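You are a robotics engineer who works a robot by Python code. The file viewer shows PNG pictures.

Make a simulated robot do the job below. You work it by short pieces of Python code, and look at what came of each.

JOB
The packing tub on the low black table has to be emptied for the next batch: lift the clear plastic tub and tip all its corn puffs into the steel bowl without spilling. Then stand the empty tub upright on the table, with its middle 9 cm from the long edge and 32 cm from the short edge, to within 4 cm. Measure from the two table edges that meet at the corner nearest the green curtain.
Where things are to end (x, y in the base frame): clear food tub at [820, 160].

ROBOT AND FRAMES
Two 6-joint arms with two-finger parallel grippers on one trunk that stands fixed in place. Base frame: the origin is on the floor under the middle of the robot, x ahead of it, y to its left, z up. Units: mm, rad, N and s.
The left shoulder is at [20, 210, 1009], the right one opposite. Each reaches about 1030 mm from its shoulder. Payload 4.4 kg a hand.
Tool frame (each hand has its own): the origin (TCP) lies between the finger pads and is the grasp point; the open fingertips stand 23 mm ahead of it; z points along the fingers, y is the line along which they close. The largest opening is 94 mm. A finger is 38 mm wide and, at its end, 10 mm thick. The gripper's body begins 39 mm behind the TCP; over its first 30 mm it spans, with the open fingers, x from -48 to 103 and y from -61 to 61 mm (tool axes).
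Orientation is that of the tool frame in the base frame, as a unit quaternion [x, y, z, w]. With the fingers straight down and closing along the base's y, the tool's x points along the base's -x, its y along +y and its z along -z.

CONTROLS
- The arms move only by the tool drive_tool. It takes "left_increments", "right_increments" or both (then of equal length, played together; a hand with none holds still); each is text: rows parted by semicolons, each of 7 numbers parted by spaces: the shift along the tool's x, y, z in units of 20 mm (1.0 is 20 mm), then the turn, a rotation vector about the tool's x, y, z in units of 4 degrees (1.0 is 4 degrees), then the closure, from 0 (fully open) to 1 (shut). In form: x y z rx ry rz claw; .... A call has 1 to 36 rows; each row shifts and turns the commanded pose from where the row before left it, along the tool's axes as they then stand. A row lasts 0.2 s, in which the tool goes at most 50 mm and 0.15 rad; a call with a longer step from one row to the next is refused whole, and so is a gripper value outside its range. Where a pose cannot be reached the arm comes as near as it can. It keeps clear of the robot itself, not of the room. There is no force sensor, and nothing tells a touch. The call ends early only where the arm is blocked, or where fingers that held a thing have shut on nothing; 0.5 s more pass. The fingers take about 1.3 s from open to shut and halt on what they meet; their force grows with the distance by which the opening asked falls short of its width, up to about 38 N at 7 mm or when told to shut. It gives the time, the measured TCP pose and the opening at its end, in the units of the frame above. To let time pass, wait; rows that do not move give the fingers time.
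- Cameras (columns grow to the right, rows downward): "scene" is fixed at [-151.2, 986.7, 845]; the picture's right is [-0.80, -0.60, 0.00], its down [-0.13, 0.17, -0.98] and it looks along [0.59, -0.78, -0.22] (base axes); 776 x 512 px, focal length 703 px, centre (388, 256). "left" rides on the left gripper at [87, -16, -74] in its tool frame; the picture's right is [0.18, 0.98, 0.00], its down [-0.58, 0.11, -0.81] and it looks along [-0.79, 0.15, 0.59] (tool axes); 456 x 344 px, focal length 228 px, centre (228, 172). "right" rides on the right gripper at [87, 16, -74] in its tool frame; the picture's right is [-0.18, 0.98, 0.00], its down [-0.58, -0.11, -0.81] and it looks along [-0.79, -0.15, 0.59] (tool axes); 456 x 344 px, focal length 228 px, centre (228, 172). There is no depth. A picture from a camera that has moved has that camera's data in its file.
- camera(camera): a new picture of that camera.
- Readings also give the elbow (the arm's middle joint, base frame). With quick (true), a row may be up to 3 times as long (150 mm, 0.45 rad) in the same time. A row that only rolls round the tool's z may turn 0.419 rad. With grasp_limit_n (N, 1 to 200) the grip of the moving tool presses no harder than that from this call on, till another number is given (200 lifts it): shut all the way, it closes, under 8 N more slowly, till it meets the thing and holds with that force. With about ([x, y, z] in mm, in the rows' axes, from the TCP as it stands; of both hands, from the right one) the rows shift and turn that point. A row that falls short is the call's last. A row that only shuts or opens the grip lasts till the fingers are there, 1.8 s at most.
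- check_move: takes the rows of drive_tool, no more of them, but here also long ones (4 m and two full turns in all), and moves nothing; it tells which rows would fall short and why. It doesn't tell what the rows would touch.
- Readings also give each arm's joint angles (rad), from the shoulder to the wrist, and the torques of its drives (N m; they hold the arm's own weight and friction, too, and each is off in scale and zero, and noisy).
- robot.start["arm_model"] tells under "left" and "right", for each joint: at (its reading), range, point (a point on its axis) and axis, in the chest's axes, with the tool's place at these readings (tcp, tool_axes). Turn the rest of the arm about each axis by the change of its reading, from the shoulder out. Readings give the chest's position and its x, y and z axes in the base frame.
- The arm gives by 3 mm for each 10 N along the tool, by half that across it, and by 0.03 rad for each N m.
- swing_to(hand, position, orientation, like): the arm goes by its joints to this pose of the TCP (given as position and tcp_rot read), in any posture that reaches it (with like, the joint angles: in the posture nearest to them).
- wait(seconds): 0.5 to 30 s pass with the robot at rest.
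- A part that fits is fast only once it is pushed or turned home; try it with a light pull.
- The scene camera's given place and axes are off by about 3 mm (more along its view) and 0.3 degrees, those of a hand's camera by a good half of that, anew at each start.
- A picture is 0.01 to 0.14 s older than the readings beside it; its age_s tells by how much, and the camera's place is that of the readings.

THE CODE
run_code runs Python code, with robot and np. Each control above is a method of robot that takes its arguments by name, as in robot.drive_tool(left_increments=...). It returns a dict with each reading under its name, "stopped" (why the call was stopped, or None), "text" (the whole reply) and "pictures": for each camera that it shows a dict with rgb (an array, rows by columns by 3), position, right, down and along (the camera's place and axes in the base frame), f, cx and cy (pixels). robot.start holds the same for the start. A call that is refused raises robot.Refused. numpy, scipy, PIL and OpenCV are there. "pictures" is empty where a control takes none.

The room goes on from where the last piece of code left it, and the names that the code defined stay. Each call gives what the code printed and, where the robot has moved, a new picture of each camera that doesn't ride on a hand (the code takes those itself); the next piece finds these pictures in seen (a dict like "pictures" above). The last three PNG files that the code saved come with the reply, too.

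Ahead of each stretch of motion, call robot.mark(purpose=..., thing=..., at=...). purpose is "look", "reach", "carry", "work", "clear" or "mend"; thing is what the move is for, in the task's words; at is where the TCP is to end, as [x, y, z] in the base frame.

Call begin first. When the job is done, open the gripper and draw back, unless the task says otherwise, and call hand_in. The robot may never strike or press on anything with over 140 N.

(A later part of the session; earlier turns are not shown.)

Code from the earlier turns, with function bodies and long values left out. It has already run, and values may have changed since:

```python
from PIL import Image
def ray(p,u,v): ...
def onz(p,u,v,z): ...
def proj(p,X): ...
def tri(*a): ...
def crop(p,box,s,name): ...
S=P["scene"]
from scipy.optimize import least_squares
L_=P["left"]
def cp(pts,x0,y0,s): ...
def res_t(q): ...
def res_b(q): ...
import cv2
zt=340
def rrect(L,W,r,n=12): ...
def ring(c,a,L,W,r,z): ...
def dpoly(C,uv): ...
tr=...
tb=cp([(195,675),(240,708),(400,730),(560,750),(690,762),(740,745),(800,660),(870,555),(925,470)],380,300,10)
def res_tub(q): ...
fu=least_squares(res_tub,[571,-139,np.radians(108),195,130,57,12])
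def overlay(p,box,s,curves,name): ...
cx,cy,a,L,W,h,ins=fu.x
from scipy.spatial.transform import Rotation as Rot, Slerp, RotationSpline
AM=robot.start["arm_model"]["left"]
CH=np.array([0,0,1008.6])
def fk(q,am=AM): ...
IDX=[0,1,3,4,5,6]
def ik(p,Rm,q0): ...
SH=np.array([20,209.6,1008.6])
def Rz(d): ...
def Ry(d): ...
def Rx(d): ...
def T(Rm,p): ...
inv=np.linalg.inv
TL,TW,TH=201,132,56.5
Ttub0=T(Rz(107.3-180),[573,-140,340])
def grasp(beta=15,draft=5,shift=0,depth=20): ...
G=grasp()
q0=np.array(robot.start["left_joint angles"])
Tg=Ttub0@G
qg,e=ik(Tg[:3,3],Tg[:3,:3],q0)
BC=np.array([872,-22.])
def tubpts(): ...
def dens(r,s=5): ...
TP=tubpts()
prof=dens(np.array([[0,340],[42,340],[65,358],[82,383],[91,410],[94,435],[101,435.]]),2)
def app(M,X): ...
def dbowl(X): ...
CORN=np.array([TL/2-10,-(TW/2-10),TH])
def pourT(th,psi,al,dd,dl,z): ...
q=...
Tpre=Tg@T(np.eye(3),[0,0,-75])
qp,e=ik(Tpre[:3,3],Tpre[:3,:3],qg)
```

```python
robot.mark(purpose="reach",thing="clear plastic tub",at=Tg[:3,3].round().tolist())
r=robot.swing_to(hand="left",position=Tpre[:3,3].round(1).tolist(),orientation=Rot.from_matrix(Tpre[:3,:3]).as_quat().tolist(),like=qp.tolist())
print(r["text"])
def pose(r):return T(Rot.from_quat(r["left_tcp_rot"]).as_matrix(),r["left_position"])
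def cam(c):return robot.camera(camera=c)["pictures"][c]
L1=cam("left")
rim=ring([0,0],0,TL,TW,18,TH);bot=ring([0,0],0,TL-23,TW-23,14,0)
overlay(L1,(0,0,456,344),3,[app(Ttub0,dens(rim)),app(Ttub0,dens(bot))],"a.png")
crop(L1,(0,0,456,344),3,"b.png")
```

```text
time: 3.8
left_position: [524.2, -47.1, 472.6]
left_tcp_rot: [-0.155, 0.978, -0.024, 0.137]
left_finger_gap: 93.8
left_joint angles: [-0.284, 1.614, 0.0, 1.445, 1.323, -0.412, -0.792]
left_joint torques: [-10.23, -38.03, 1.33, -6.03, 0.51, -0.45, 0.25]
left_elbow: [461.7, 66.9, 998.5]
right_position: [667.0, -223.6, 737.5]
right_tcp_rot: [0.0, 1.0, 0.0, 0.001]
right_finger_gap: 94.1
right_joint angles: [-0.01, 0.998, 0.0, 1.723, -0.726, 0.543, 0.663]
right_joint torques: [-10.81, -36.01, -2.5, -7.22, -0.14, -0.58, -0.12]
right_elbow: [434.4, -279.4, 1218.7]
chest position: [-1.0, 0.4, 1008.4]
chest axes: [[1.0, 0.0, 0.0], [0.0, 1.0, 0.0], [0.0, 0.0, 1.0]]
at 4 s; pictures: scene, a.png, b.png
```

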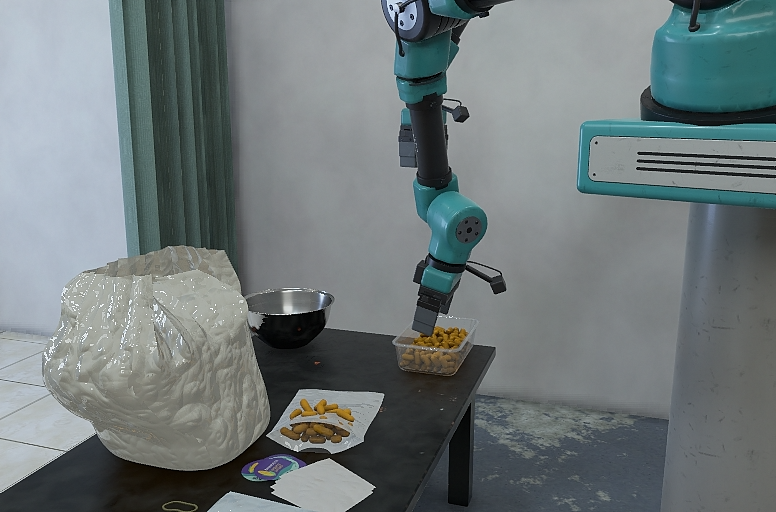

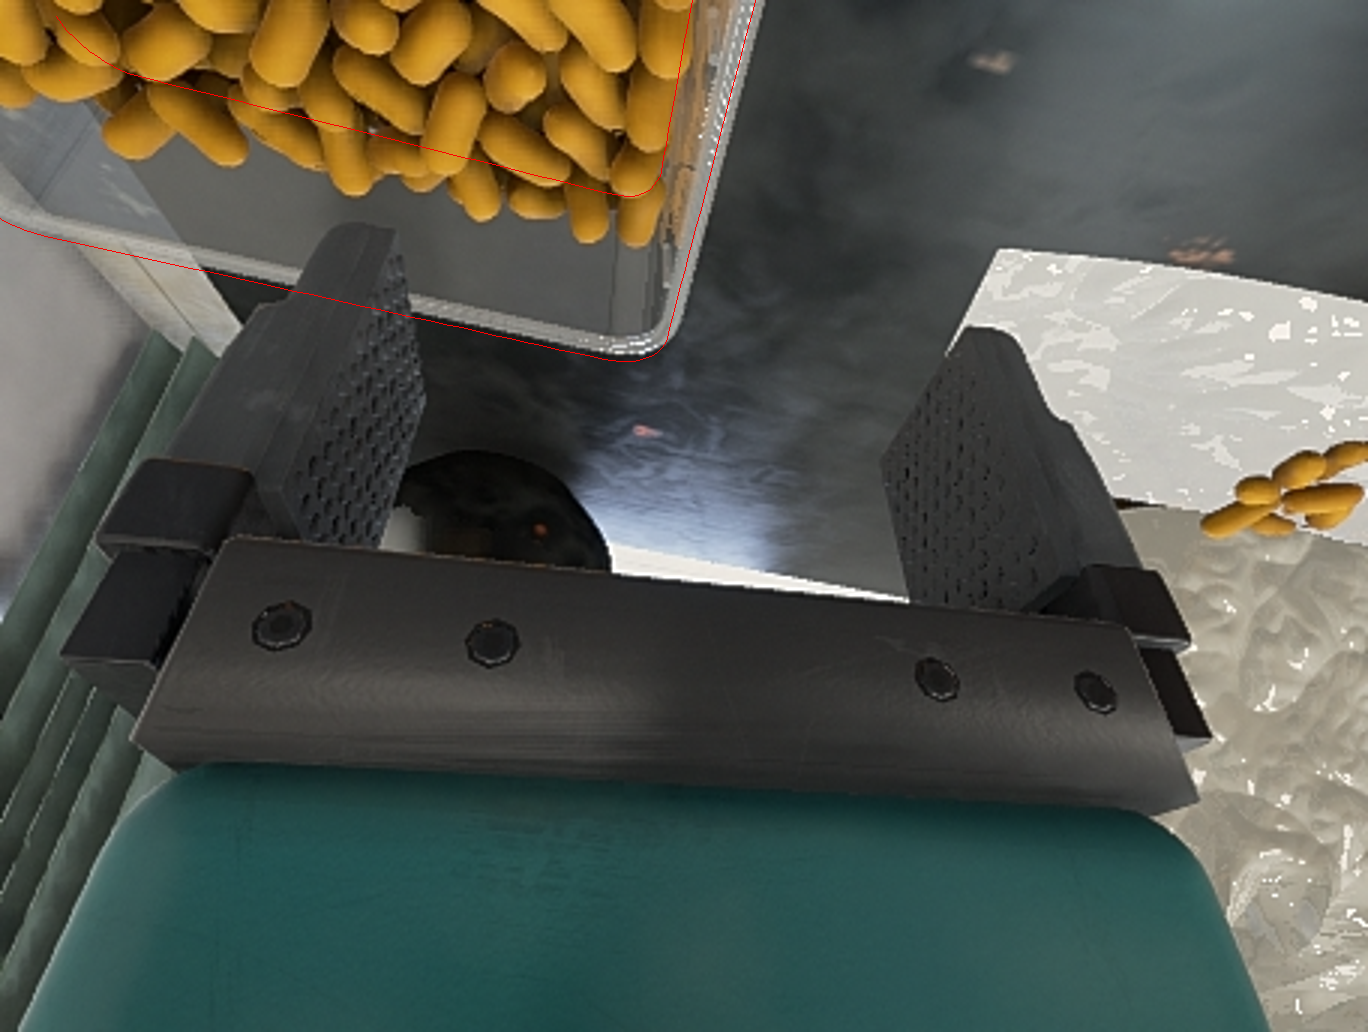

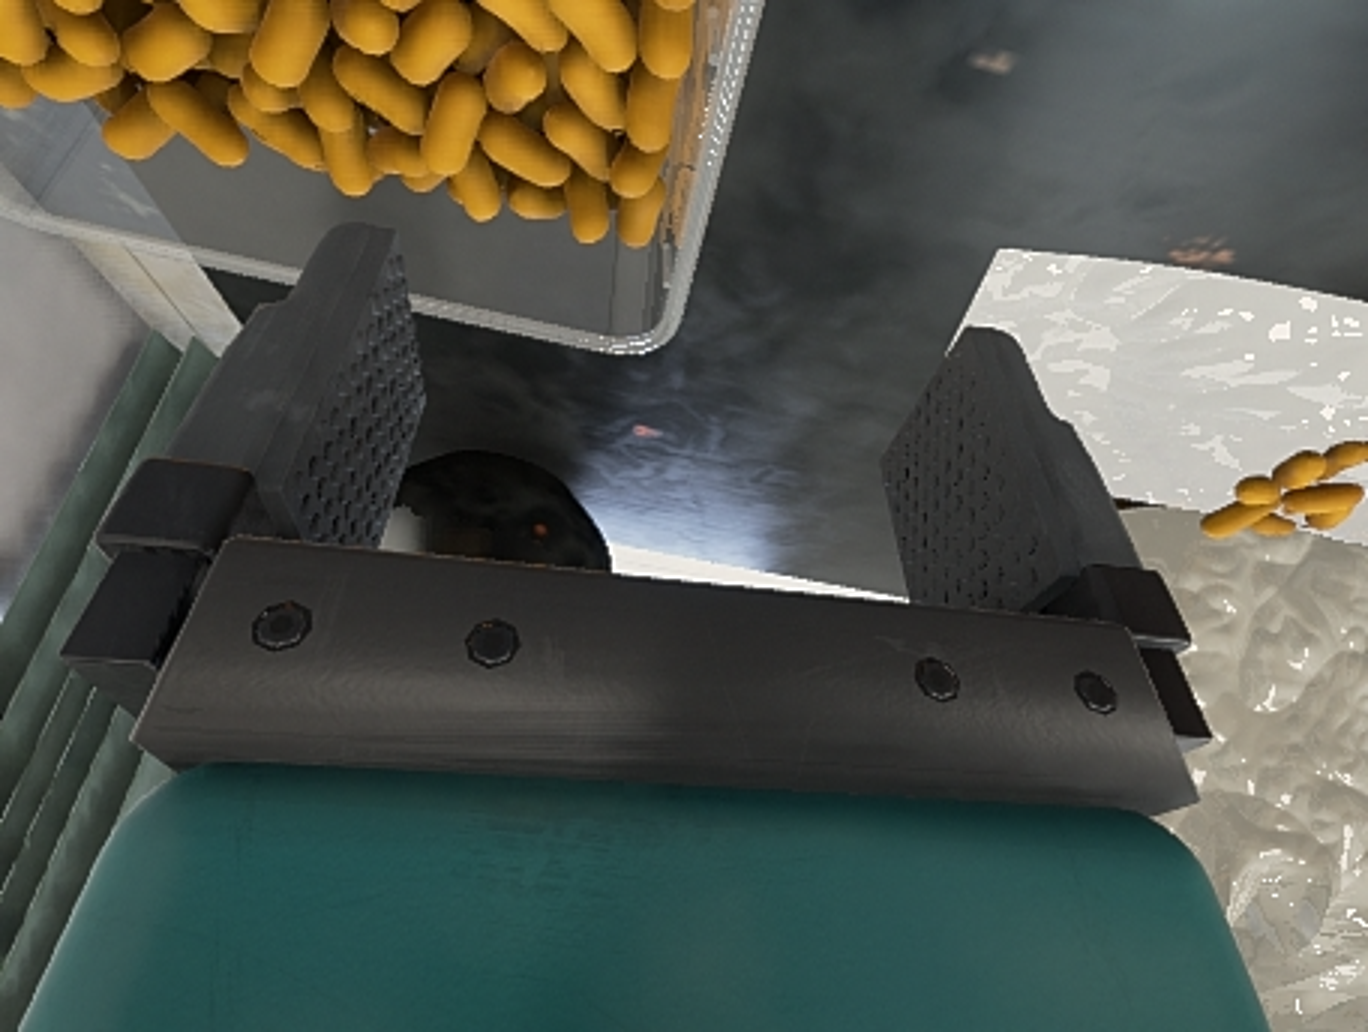

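```python
crop(L1,(170,0,270,130),9,"a.png")
trL=cp([(765,0),(745,80),(720,180),(700,260),(682,325),(660,349),(630,356),(560,343),(480,326),(420,312),(280,284),(150,255),(40,232),(0,213)],0,0,3)
trS=cp([(118,418),(160,367),(250,288),(330,213),(400,153),(450,141),(600,154),(850,178),(950,190),(990,215),(958,290),(890,385),(828,470),(775,510),(700,512),(500,487),(300,461),(160,443)],380,300,10)
def res_tub(q):
    cx,cy,a,L,W,h,ins,rr,du,dv=q
    Rr=ring([cx,cy],a,L,W,rr,zt+h)
    C=proj(S,Rr)+[du,dv];B=proj(S,ring([cx,cy],a,L-2*ins,W-2*ins,14,zt))+[du,dv];D=proj(L1,dens(Rr))
    return [dpoly(C,np.array(x)) for x in trS]+[dpoly(B,np.array(x)) for x in tb]+[0.6*dpoly(D,np.array(x)) for x in trL]+[du*0.5,dv*0.5]
fu=least_squares(res_tub,[573,-140,np.radians(107.3),201,132,57,12,19,0,0]);print(fu.x,np.degrees(fu.x[2]),fu.fun)
cx,cy,a,L,W,h,ins,rr,du,dv=fu.x
Tt1=T(Rz(np.degrees(a)-180),[cx,cy,340])
def onplane(p,u,v,Tf,axis,val):
    o,d=ray(p,u,v);Ti=inv(Tf);o=app(Ti,o);d=Ti[:3,:3]@d
    return o+d*(val-o[axis])/d[axis]
for u,v in cp([(372,512),(300,485),(430,510),(430,550),(530,550),(580,520),(680,552),(730,530),(240,540)],380,300,10):
    print(onplane(S,u-du,v-dv,Tt1,0,-L/2+15),onplane(S,u-du,v-dv,Tt1,0,-L/2+27))
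for u,v in cp([(665,60),(650,135),(635,180),(637,230)],0,0,3):
    print([onplane(L1,u,v,Tt1,2,zz) for zz in (25,32,38)])
```

```text
[ 572.143 -140.657    1.884  206.73   134.888   54.494   12.993   22.002
   -0.277   -0.363] 107.92573534551398 [ 0.371  0.44   0.27   0.56   0.224  0.262  0.1    0.22   0.24   0.52
  0.403  0.298  0.11   0.432  0.017  0.306  0.564  0.365  0.177  0.207
  0.329  0.27   0.074  0.384  0.234  0.186  0.139  0.384  0.182  0.122
  0.365  0.223  0.087  0.119  0.144  0.096  0.303  0.124  0.065  0.268
  0.272 -0.139 -0.182]
[-88.365  16.378  41.609] [-76.365  19.934  37.002]
[-88.365  30.633  45.294] [-76.365  34.33   40.723]
[-88.365   5.007  43.374] [-76.365   8.45   38.784]
[-88.365   4.917  35.424] [-76.365   8.359  30.755]
[-88.365 -14.562  37.804] [-76.365 -11.314  33.158]
[-88.365 -24.134  44.9  ] [-76.365 -20.981  40.326]
[-88.365 -43.422  40.936] [-76.365 -40.461  36.322]
[-88.365 -52.855  46.405] [-76.365 -49.987  41.845]
[-88.365  42.491  32.845] [-76.365  46.307  28.15 ]
[array([-86.195, -10.522,  25.   ]), array([-86.54 , -15.433,  32.   ]), array([-86.836, -19.642,  38.   ])]
[array([-85.155,   9.894,  25.   ]), array([-85.547,   4.069,  32.   ]), array([-85.882,  -0.924,  38.   ])]
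[array([-82.752,  25.114,  25.   ]), array([-83.252,  18.607,  32.   ]), array([-83.68,  13.03,  38.  ])]
[array([-85.226,  43.283,  25.   ]), array([-85.615,  35.962,  32.   ]), array([-85.948,  29.687,  38.   ])]
at 4 s; pictures: a.png
```

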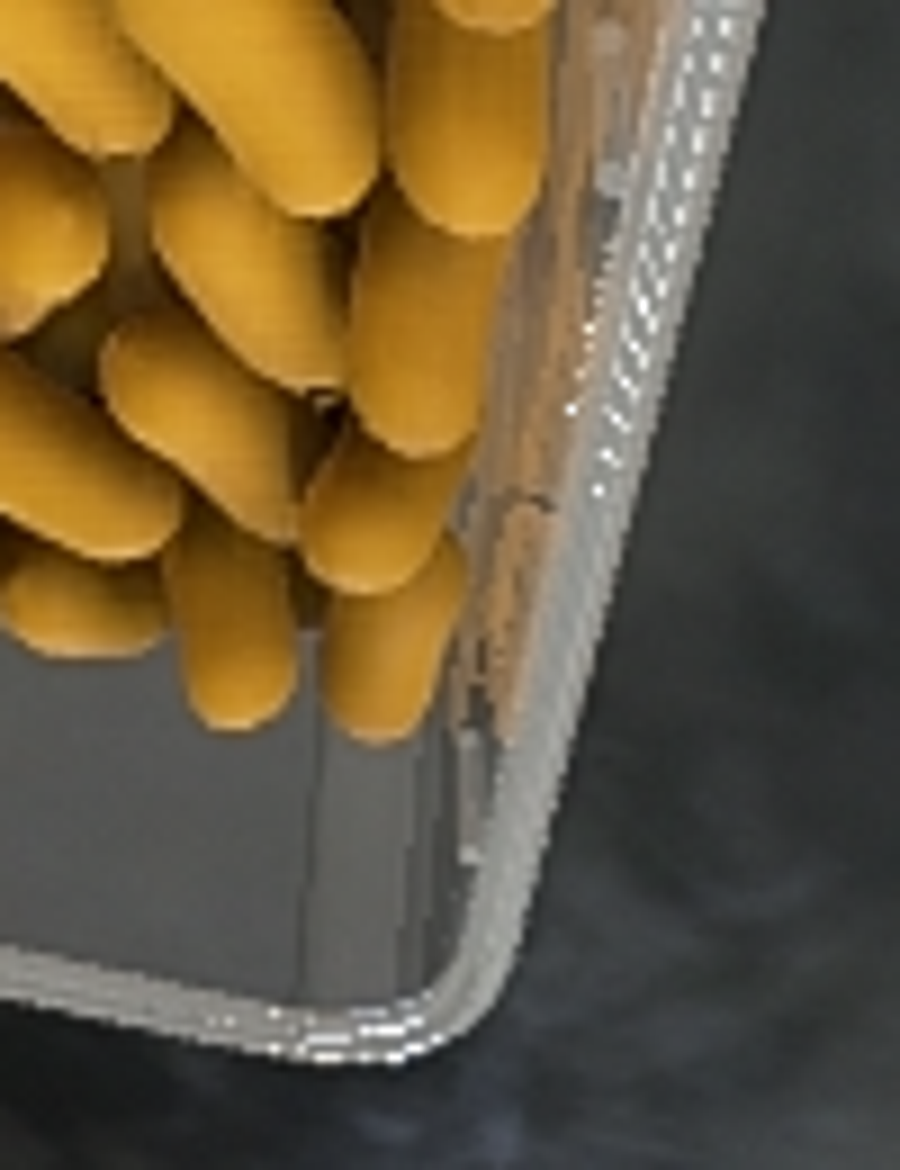

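```python
for u,v in cp([(690,0),(768,0),(600,400),(662,400),(520,720),(572,720)],170,0,9):
    print(onplane(L1,u,v,Tt1,2,54.5))
TL,TW,TH=206,134.5,55
Ttub0=Tt1
def grasp(beta=15,draft=8,shift=0,depth=18):
    R0=np.array([[0,-1,0],[-1,0,0],[0,0,-1.]]).T
    Rm=Ry(-draft)@Rx(beta)@R0
    p=np.array([-100.6,-shift,TH-1])+Rm[:,2]*(depth-23)
    return T(Rm,p)
G=grasp(beta=13,shift=7,depth=18);Tg=Ttub0@G
def rows(T0,Ts,claws):
    out=[];A=T0
    if np.isscalar(claws):claws=[claws]*len(Ts)
    for B,c in zip(Ts,claws):
        D=inv(A)@B;rv=np.degrees(Rot.from_matrix(D[:3,:3]).as_rotvec())/4
        out.append(" ".join(f"{x:.5f}" for x in [*(D[:3,3]/20),*rv,c]));A=B
    return "; ".join(out)
def lerp(A,B,s):
    rv=Rot.from_matrix(A[:3,:3].T@B[:3,:3]).as_rotvec()
    return T(A[:3,:3]@Rot.from_rotvec(rv*s).as_matrix(),A[:3,3]+(B[:3,3]-A[:3,3])*s)
def ease(n):
    s=np.arange(1,n+1)/n;return 3*s**2-2*s**3
def perr(A,B):
    D=inv(A)@B;return D[:3,3].round(1),np.degrees(Rot.from_matrix(D[:3,:3]).as_rotvec()).round(2)
def brief(r):
    print(r["stopped"],r["time"],r["left_position"],r["left_finger_gap"],r["left_joint angles"],r["left_joint torques"])
cur=pose(r);print(perr(Tpre,cur))
Tn=Tg@T(np.eye(3),[0,0,-30])
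r=robot.drive_tool(left_increments=rows(cur,[lerp(cur,Tn,s) for s in ease(6)],0.82))
brief(r);cur=pose(r);print(perr(Tn,cur))
L2=cam("left")
rim=dens(ring([0,0],0,TL,TW,22,TH));bot=dens(ring([0,0],0,TL-26,TW-26,14,0))
ax_=app(cur,np.array([[19,0,0],[19,0,23],[19,0,53],[-19,0,53],[-19,0,23],[19,0,23.]]))
overlay(L2,(100,0,356,200),5,[app(Ttub0,rim),ax_],"a.png")
crop(cam("scene"),(380,280,510,390),8,"b.png")
```

```text
[-98.84  -44.865  54.5  ]
[-103.157  -45.965   54.5  ]
[-98.994 -18.522  54.5  ]
[-103.134  -19.699   54.5  ]
[-98.53   12.131  54.5  ]
[-102.693   10.807   54.5  ]
(array([-1.4, -0.4, -0.7]), array([ 0.12, -0.17, -0.06]))
None 5.3 [524.8, -43.5, 426.3] 16.4 [-0.229, 1.693, 0.0, 1.353, 1.295, -0.347, -0.805] [-10.46, -38.77, 0.56, -5.1, 0.35, -0.47, 0.28]
(array([0.5, 1.9, 1.1]), array([-0.29,  0.02,  0.42]))
at 5 s; pictures: scene, a.png, b.png
```

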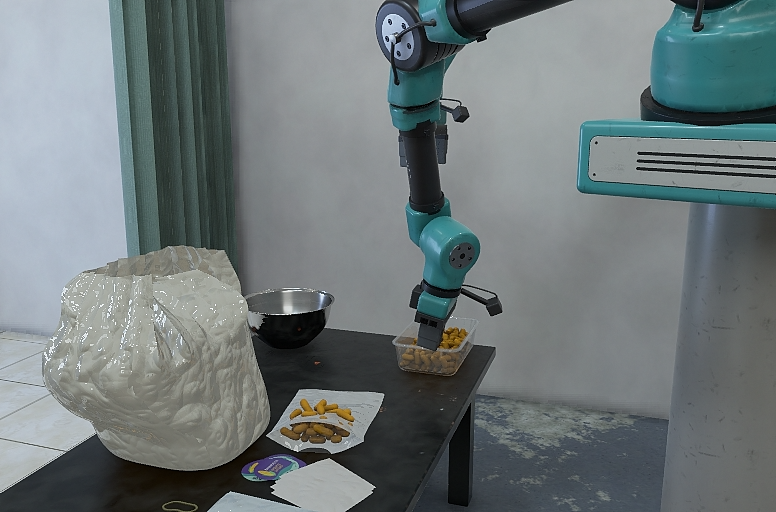

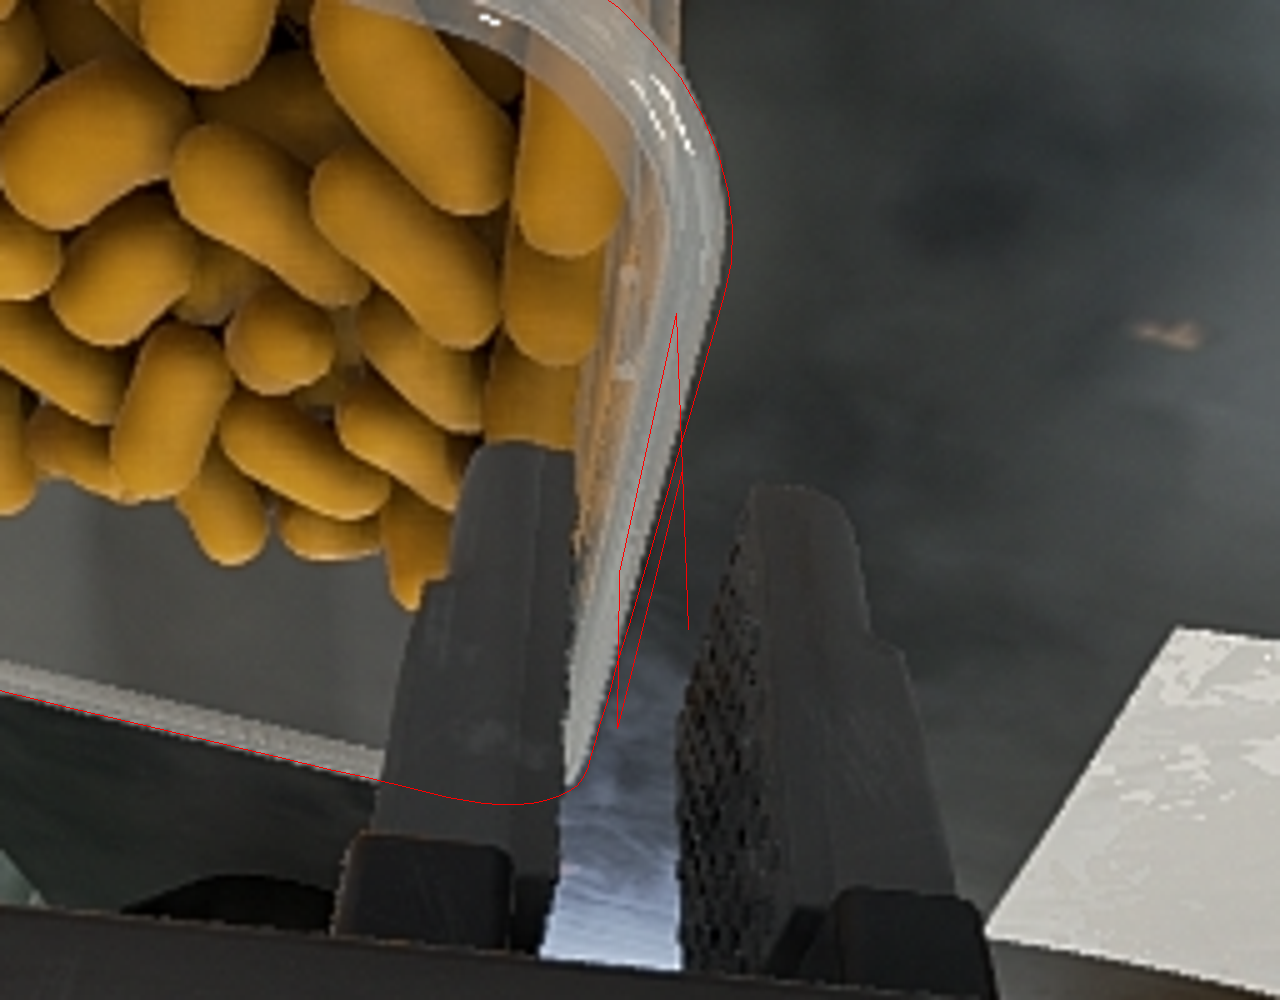

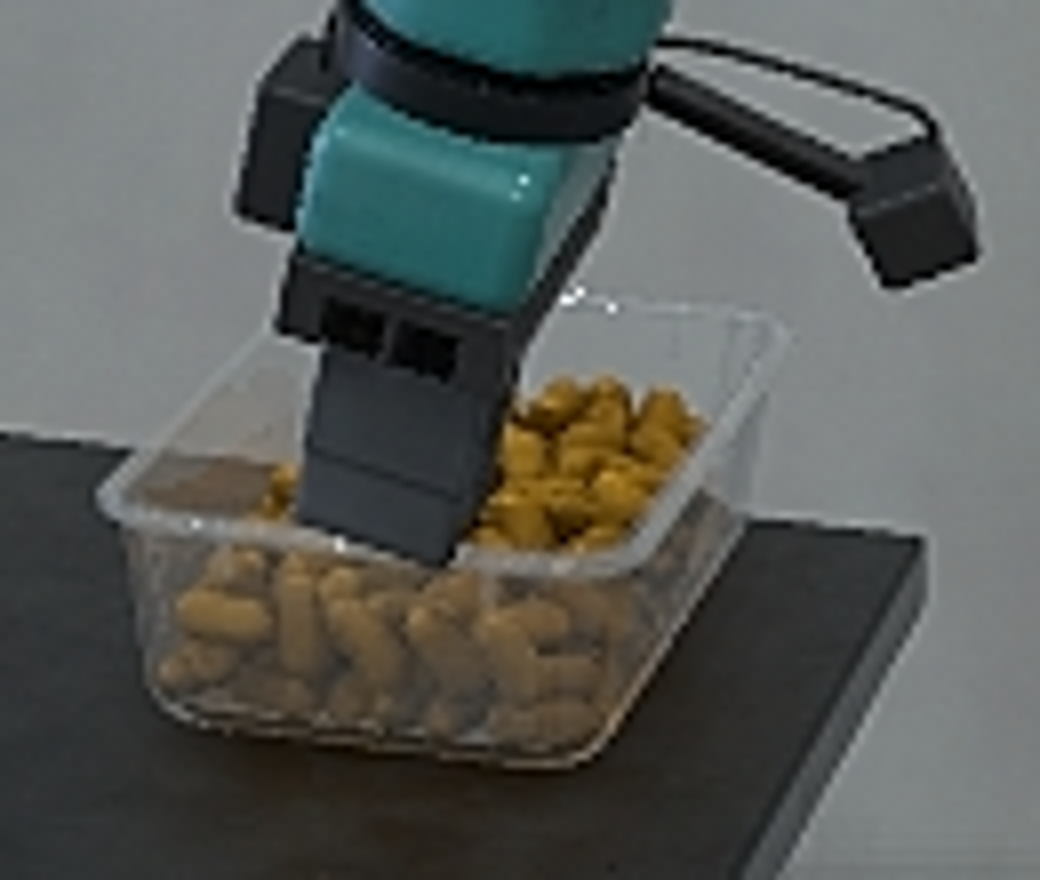

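```python
rr_=robot.camera(camera="left");print(rr_.keys())
if "left_position" in rr_: cur=pose(rr_);print(perr(Tn,cur))
r=robot.drive_tool(left_increments=rows(cur,[lerp(cur,Tg,s) for s in ease(5)],0.82))
brief(r);cur=pose(r);print(perr(Tg,cur))
L3=cam("left")
overlay(L3,(100,0,356,200),5,[app(Ttub0,rim)],"a.png")
crop(cam("scene"),(380,280,510,390),8,"b.png")
```

```text
dict_keys(['stopped', 'text', 'taken', 'pictures'])
None 6.8 [533.5, -47.1, 400.0] 16.4 [-0.199, 1.754, 0.0, 1.25, 1.374, -0.326, -0.908] [-9.48, -36.52, 0.74, -6.11, 0.41, -0.45, 0.2]
(array([-0.4, -0.5, -1. ]), array([ 0.25,  0.42, -0.37]))
at 7 s; pictures: scene, a.png, b.png
```

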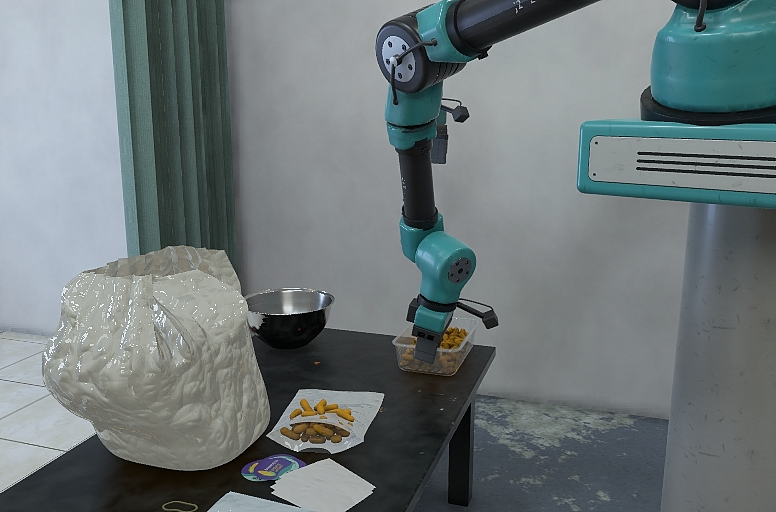

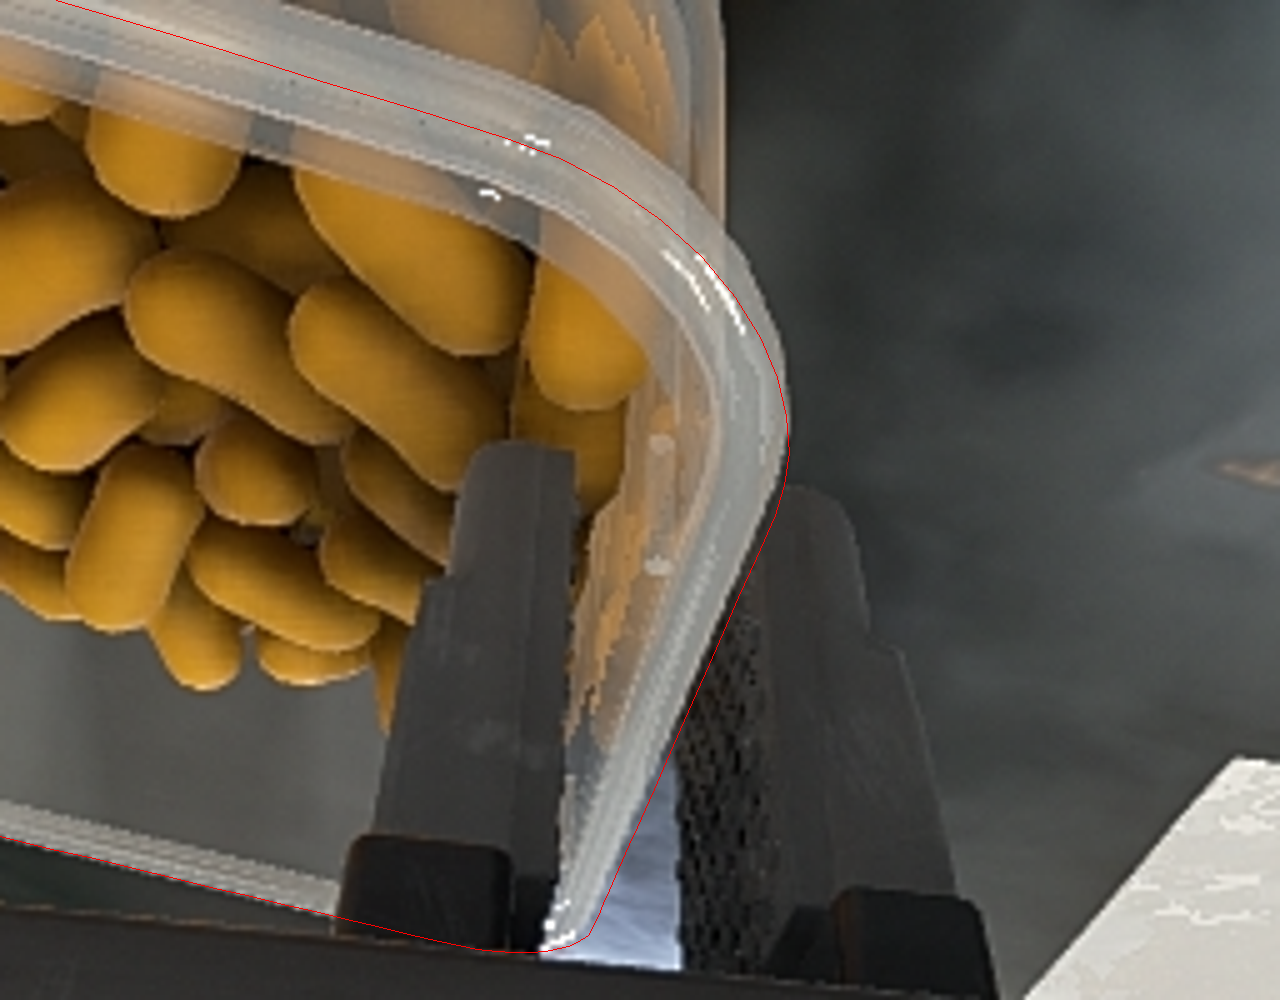

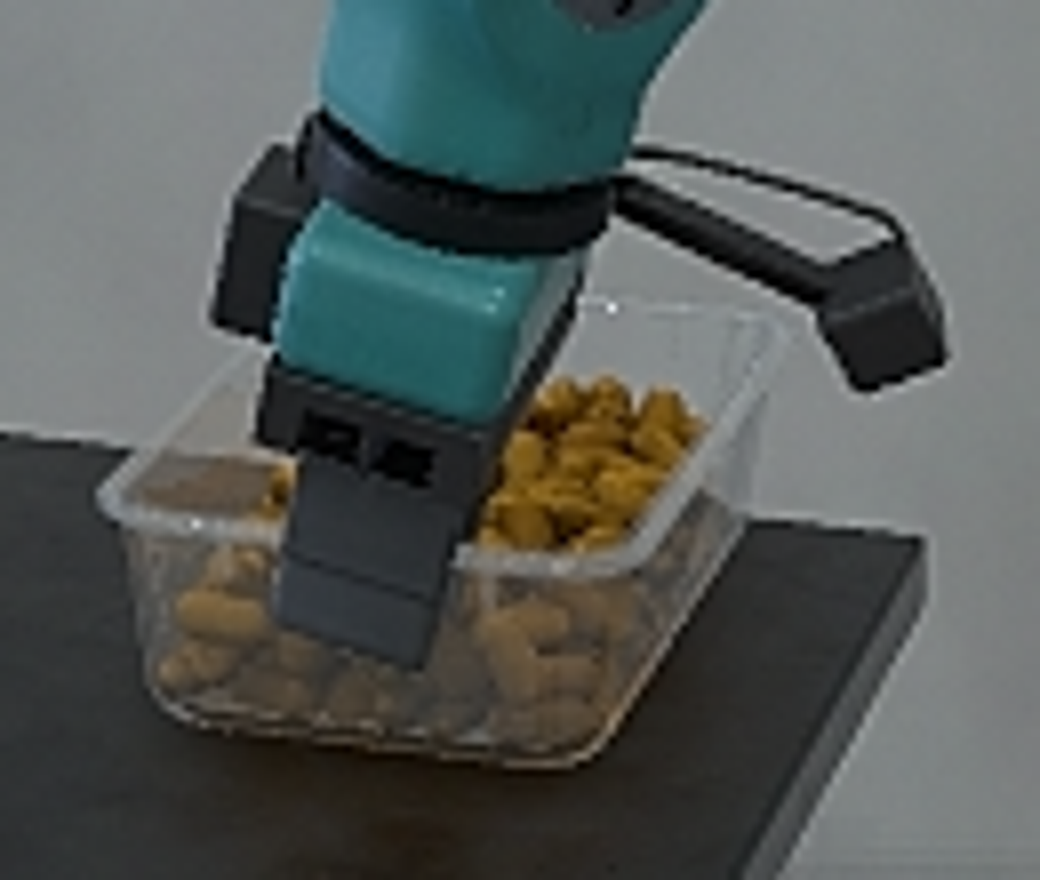

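```python
r=robot.drive_tool(left_increments="0 0 0 0 0 0 1")
brief(r);cur=pose(r);print(perr(Tg,cur))
L4=cam("left");S4=cam("scene")
overlay(L4,(0,0,356,220),4,[app(Ttub0,rim)],"a.png")
overlay(S4,(380,280,510,390),8,[app(Ttub0,rim)],"b.png")
```

```text
None 7.3 [533.5, -47.0, 399.7] 6.4 [-0.199, 1.754, 0.0, 1.248, 1.372, -0.326, -0.906] [-10.39, -38.62, 1.11, -4.86, 0.4, -0.35, 0.21]
(array([-0.4, -0.4, -0.8]), array([ 0.25,  0.42, -0.37]))
at 7 s; pictures: scene, a.png, b.png
```

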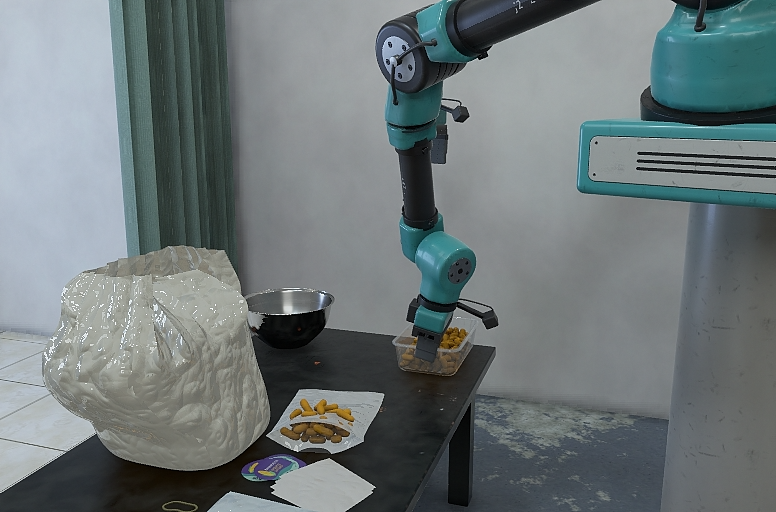

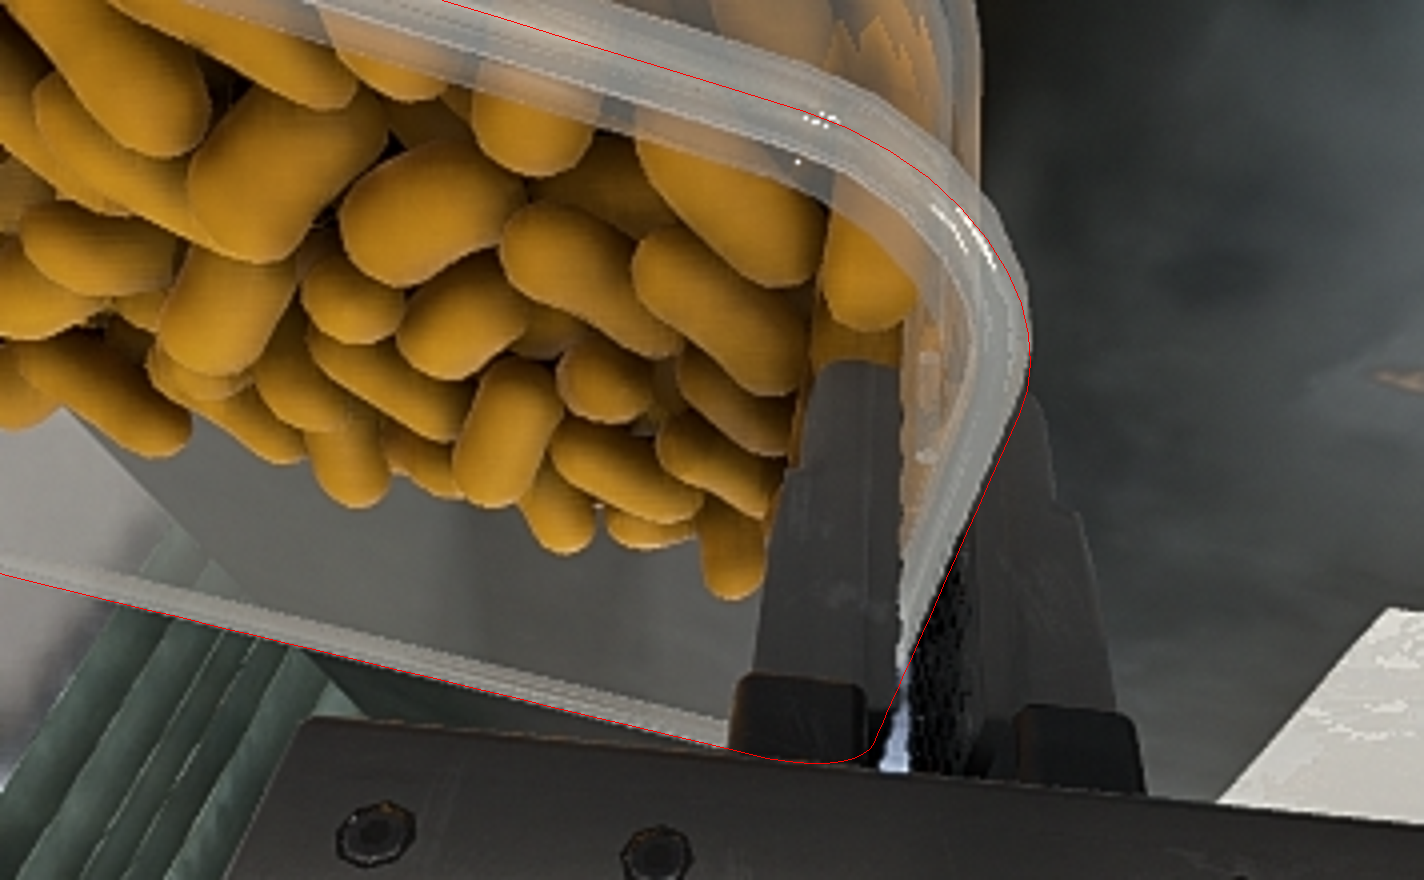

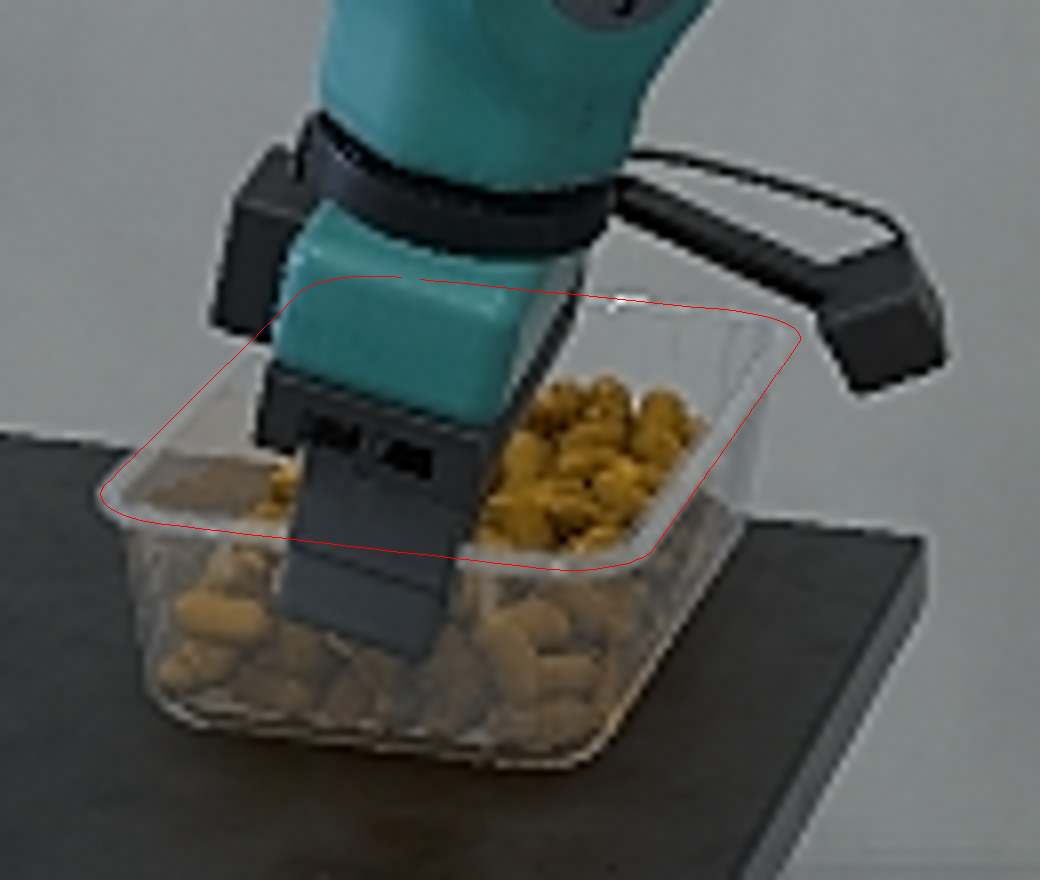

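```python
G=inv(Ttub0)@cur
robot.mark(purpose="carry",thing="clear plastic tub",at=[840,150,555])
Tl=cur.copy();Tl[:3,3]+=[4,6,40]
r=robot.drive_tool(left_increments=rows(cur,[lerp(cur,Tl,s) for s in ease(6)],1))
brief(r);cur=pose(r);print(perr(Tl,cur))
L5=cam("left");S5=cam("scene");Tt=cur@inv(G)
overlay(L5,(0,0,356,220),4,[app(Tt,rim)],"a.png")
overlay(S5,(370,260,510,390),8,[app(Tt,rim),app(Tt,bot)],"b.png")
```

```text
None 8.9 [536.8, -42.1, 440.2] 7.0 [-0.222, 1.665, 0.0, 1.353, 1.344, -0.333, -0.855] [-10.6, -38.4, 1.01, -5.6, 0.55, -0.41, 0.27]
(array([ 0.9, -0.9, -0.6]), array([ 0.02, -0.11,  0.01]))
at 9 s; pictures: scene, a.png, b.png
```

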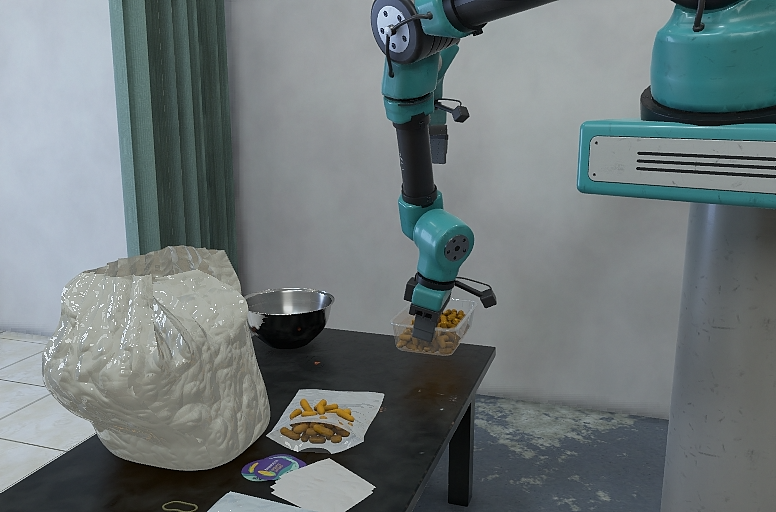

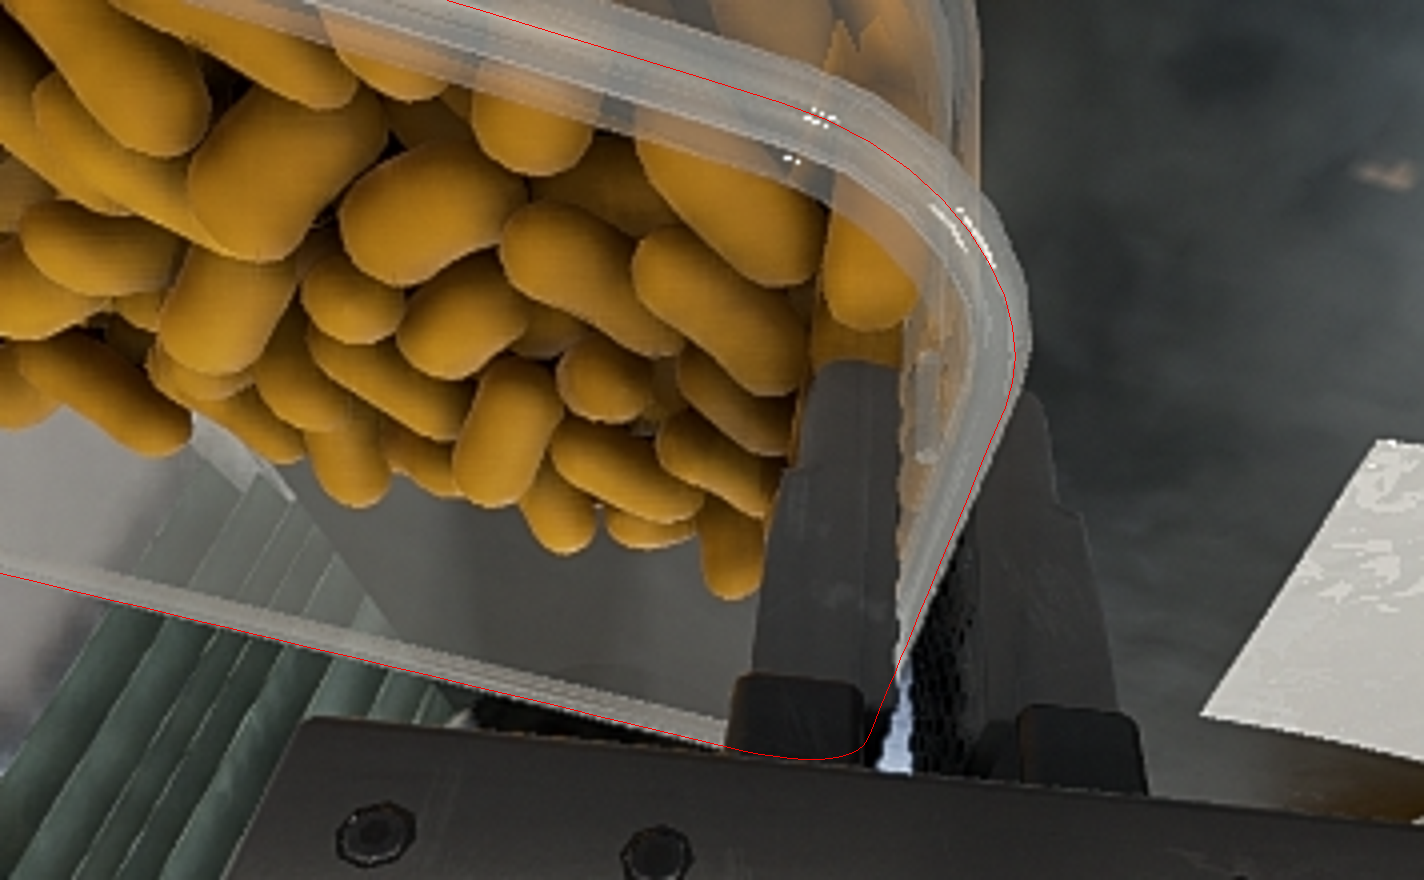

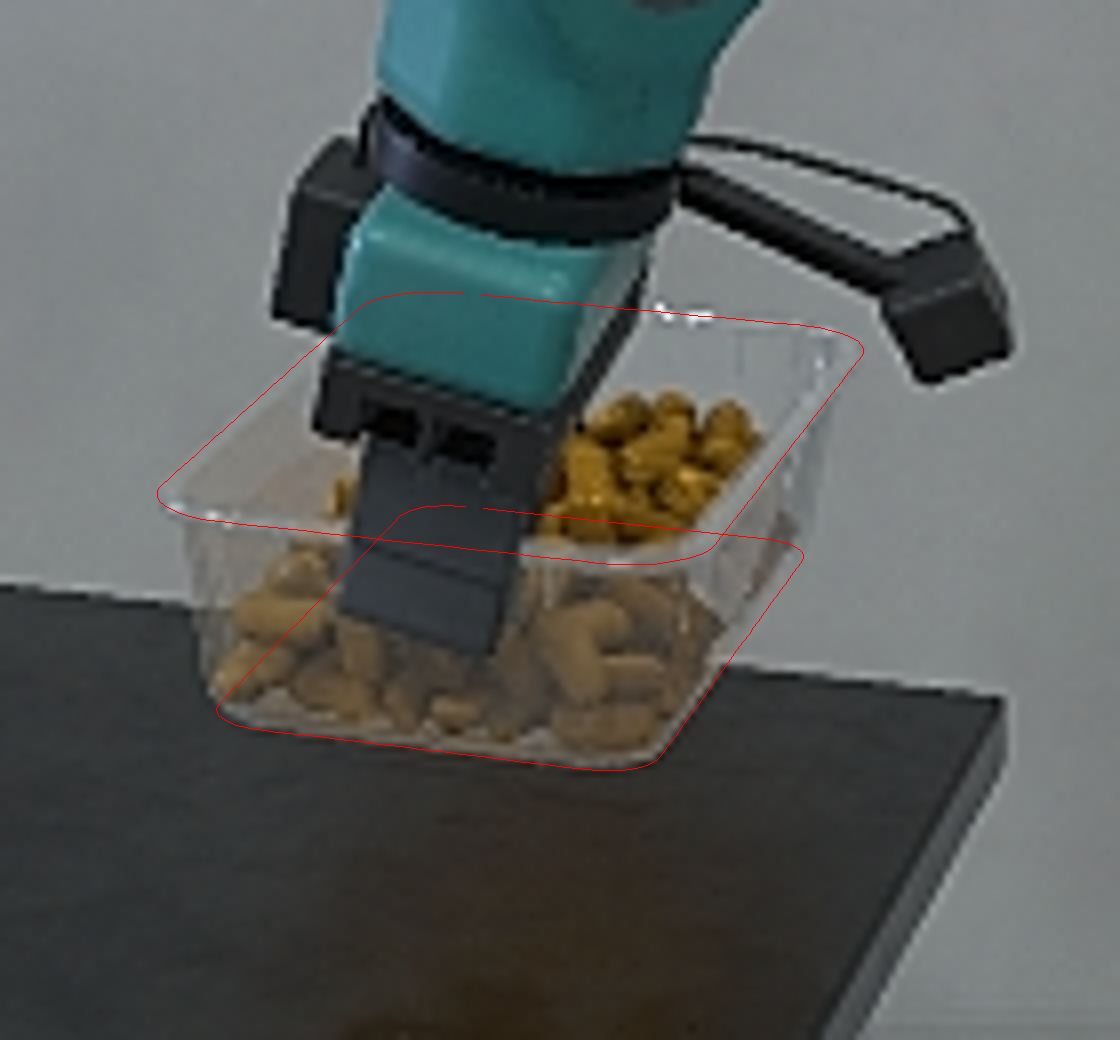

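```python
import os,time,shutil
print(os.cpu_count())
src='''
import numpy as np
from scipy.spatial import cKDTree
RAD,HL=6.3,8.5
def rrd(x,y,a,b,r):
    qx=np.abs(x)-(a-r);qy=np.abs(y)-(b-r)
    mx=np.maximum(qx,0);my=np.maximum(qy,0);l=np.hypot(mx,my)
    d=l+np.minimum(np.maximum(qx,qy),0)-r
    nx=np.where(l>0,mx/(l+1e-9),qx>qy)*np.sign(x);ny=np.where(l>0,my/(l+1e-9),qx<=qy)*np.sign(y)
    return d,nx,ny
def prof2(s,z,Pf):
    A=Pf[:-1];D=Pf[1:]-A
    ds=s[:,None]-A[:,0];dz=z[:,None]-A[:,1]
    t=np.clip((ds*D[:,0]+dz*D[:,1])/(D*D).sum(1),0,1)
    ds=ds-t*D[:,0];dz=dz-t*D[:,1];d=np.hypot(ds,dz)+1e-9
    i,k=np.nonzero(d<RAD+0.7)
    dd=d[i,k];return i,RAD+0.7-dd,ds[i,k]/dd,dz[i,k]/dd
PT=np.array([[-200,0.5],[-13,0.5],[-6.5,55],[-0.5,55.]])
PB=np.array([[-5,341],[42,341],[65,358],[82,383],[91,410],[94,435],[100,435.]])
def cr(a,b):
    return np.stack([a[:,1]*b[:,2]-a[:,2]*b[:,1],a[:,2]*b[:,0]-a[:,0]*b[:,2],a[:,0]*b[:,1]-a[:,1]*b[:,0]],1)
def dot(a,b):return np.einsum('ij,ij->i',a,b)
def sim(x,a,Rs,ps,dt,mu,muw,bowl=True):
    N=len(x);x=x.copy();a=a.copy();v=np.zeros((N,3));w=np.zeros((N,3))
    k=1.2e5;cn=250.;ct=220.;cross=np.full((N,4),np.nan)
    for n in range(len(ps)-1):
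        if n%12==0:
            pr=cKDTree(x).query_pairs(2*(RAD+HL)+2,output_type='ndarray');I,J=pr[:,0],pr[:,1]
        R=Rs[n];p=ps[n]
        r=x[I]-x[J];ai=a[I];aj=a[J];b=dot(ai,aj);c=dot(ai,r);f=dot(aj,r)
        s=np.clip((b*f-c)/(1-b*b+1e-3),-HL,HL);t=np.clip(b*s+f,-HL,HL);s=np.clip(b*t-c,-HL,HL)
        d=r+ai*s[:,None]-aj*t[:,None];l=np.sqrt(dot(d,d));m=l<2*RAD
        i1=I[m];j1=J[m];n1=d[m]/l[m,None];e1=2*RAD-l[m]
        ri=ai[m]*s[m,None]-n1*RAD;rj=aj[m]*t[m,None]+n1*RAD
        if n%12==0:
            kk=l<2*RAD+5;I=I[kk];J=J[kk]
        vo=v[j1]+cr(w[j1],rj)
        off=np.vstack([a*HL,-a*HL,0*a]);E=np.vstack([x,x,x])+off
        Lc=(E-p)@R;sd,nx,ny=rrd(Lc[:,0],Lc[:,1],103,67.2,24)
        i,e2,ns,nz=prof2(sd,Lc[:,2],PT)
        n2=np.stack([ns*nx[i],ns*ny[i],nz],1)@R.T;r2=off[i]-n2*RAD;i2=i%N
        v2=(Lc[i]@Rs[n+1].T+ps[n+1]-E[i])/dt
        bx=E[:,0]-872;by=E[:,1]+22;br=np.hypot(bx,by)+1e-9
        i,e3,ns,nz=prof2(br,E[:,2],PB)
        n3=np.stack([ns*bx[i]/br[i],ns*by[i]/br[i],nz],1);r3=off[i]-n3*RAD;i3=i%N
        ii=np.r_[i1,i2,i3];nn=np.vstack([n1,n2,n3]);ee=np.r_[e1,e2,e3];rr=np.vstack([ri,r2,r3])
        vr=v[ii]+cr(w[ii],rr)-np.vstack([vo,v2,0*n3])
        vn=dot(vr,nn);fn=np.maximum(k*ee-cn*vn,0);vt=vr-nn*vn[:,None];sp=np.sqrt(dot(vt,vt))+1e-9
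        mm=np.full(len(ii),muw);mm[:len(i1)]=mu
        F=nn*fn[:,None]-vt*(np.minimum(mm*fn/sp,ct*4))[:,None]
        F1=-F[:len(i1)];al=np.r_[ii,j1];FF=np.vstack([F,F1]);TT=cr(np.vstack([rr,rj]),FF)
        for c_ in range(3):
            v[:,c_]+=np.bincount(al,FF[:,c_],N)*dt;w[:,c_]+=np.bincount(al,TT[:,c_],N)*dt/60
        v[:,2]-=9810*dt;w*=1-15*dt
        x+=v*dt;a+=cr(w,a)*dt;a/=np.sqrt(dot(a,a))[:,None]
        lo=x[:,2]<338;v[lo]=0;x[lo,2]=337
        if n%5==0:
            m=(x[:,2]<441)&np.isnan(cross[:,0])&((sd[2*N:]>-3)|(Lc[2*N:,2]>55));cross[m,:3]=x[m];cross[m,3]=n*dt
    return x,a,cross
def init(seed,N=105):
    g=np.random.default_rng(seed);X=[]
    while len(X)<N:
        c=np.array([g.uniform(-74,74),g.uniform(-39,39),g.uniform(17,200)])
        if all(np.linalg.norm(c-y)>22 for y in X):X.append(c)
    a=g.normal(size=(N,3));a[:,2]*=0.5;a/=np.linalg.norm(a,axis=1)[:,None]
    global PT
    old=PT;PT=np.array([[-200,0.5],[-13,0.5],[-6.5,55],[-6.5,400.]])
    n=2500;x,a,_=sim(np.array(X)+[0,0,500],a,np.tile(np.eye(3),(n,1,1)),np.tile([0,0,500.],(n,1)),4e-4,0.4,0.3)
    PT=old
    x=x-[0,0,500];m=(x[:,2]>0)&(x[:,2]<42)
    return x[m],a[m]
'''
open("dem.py","w").write(src)
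import importlib,sys
sys.path.insert(0,".");import dem;importlib.reload(dem)
t=time.time();x0,a0=dem.init(0);print(time.time()-t,len(x0),np.percentile(x0[:,2]+np.abs(a0[:,2])*8.5+6.3,[50,75,90,100]))
```

```text
2
1.0743036270141602 105 [25.513 30.852 36.598 40.139]
at 9 s; pictures: none, as the robot has not moved
```

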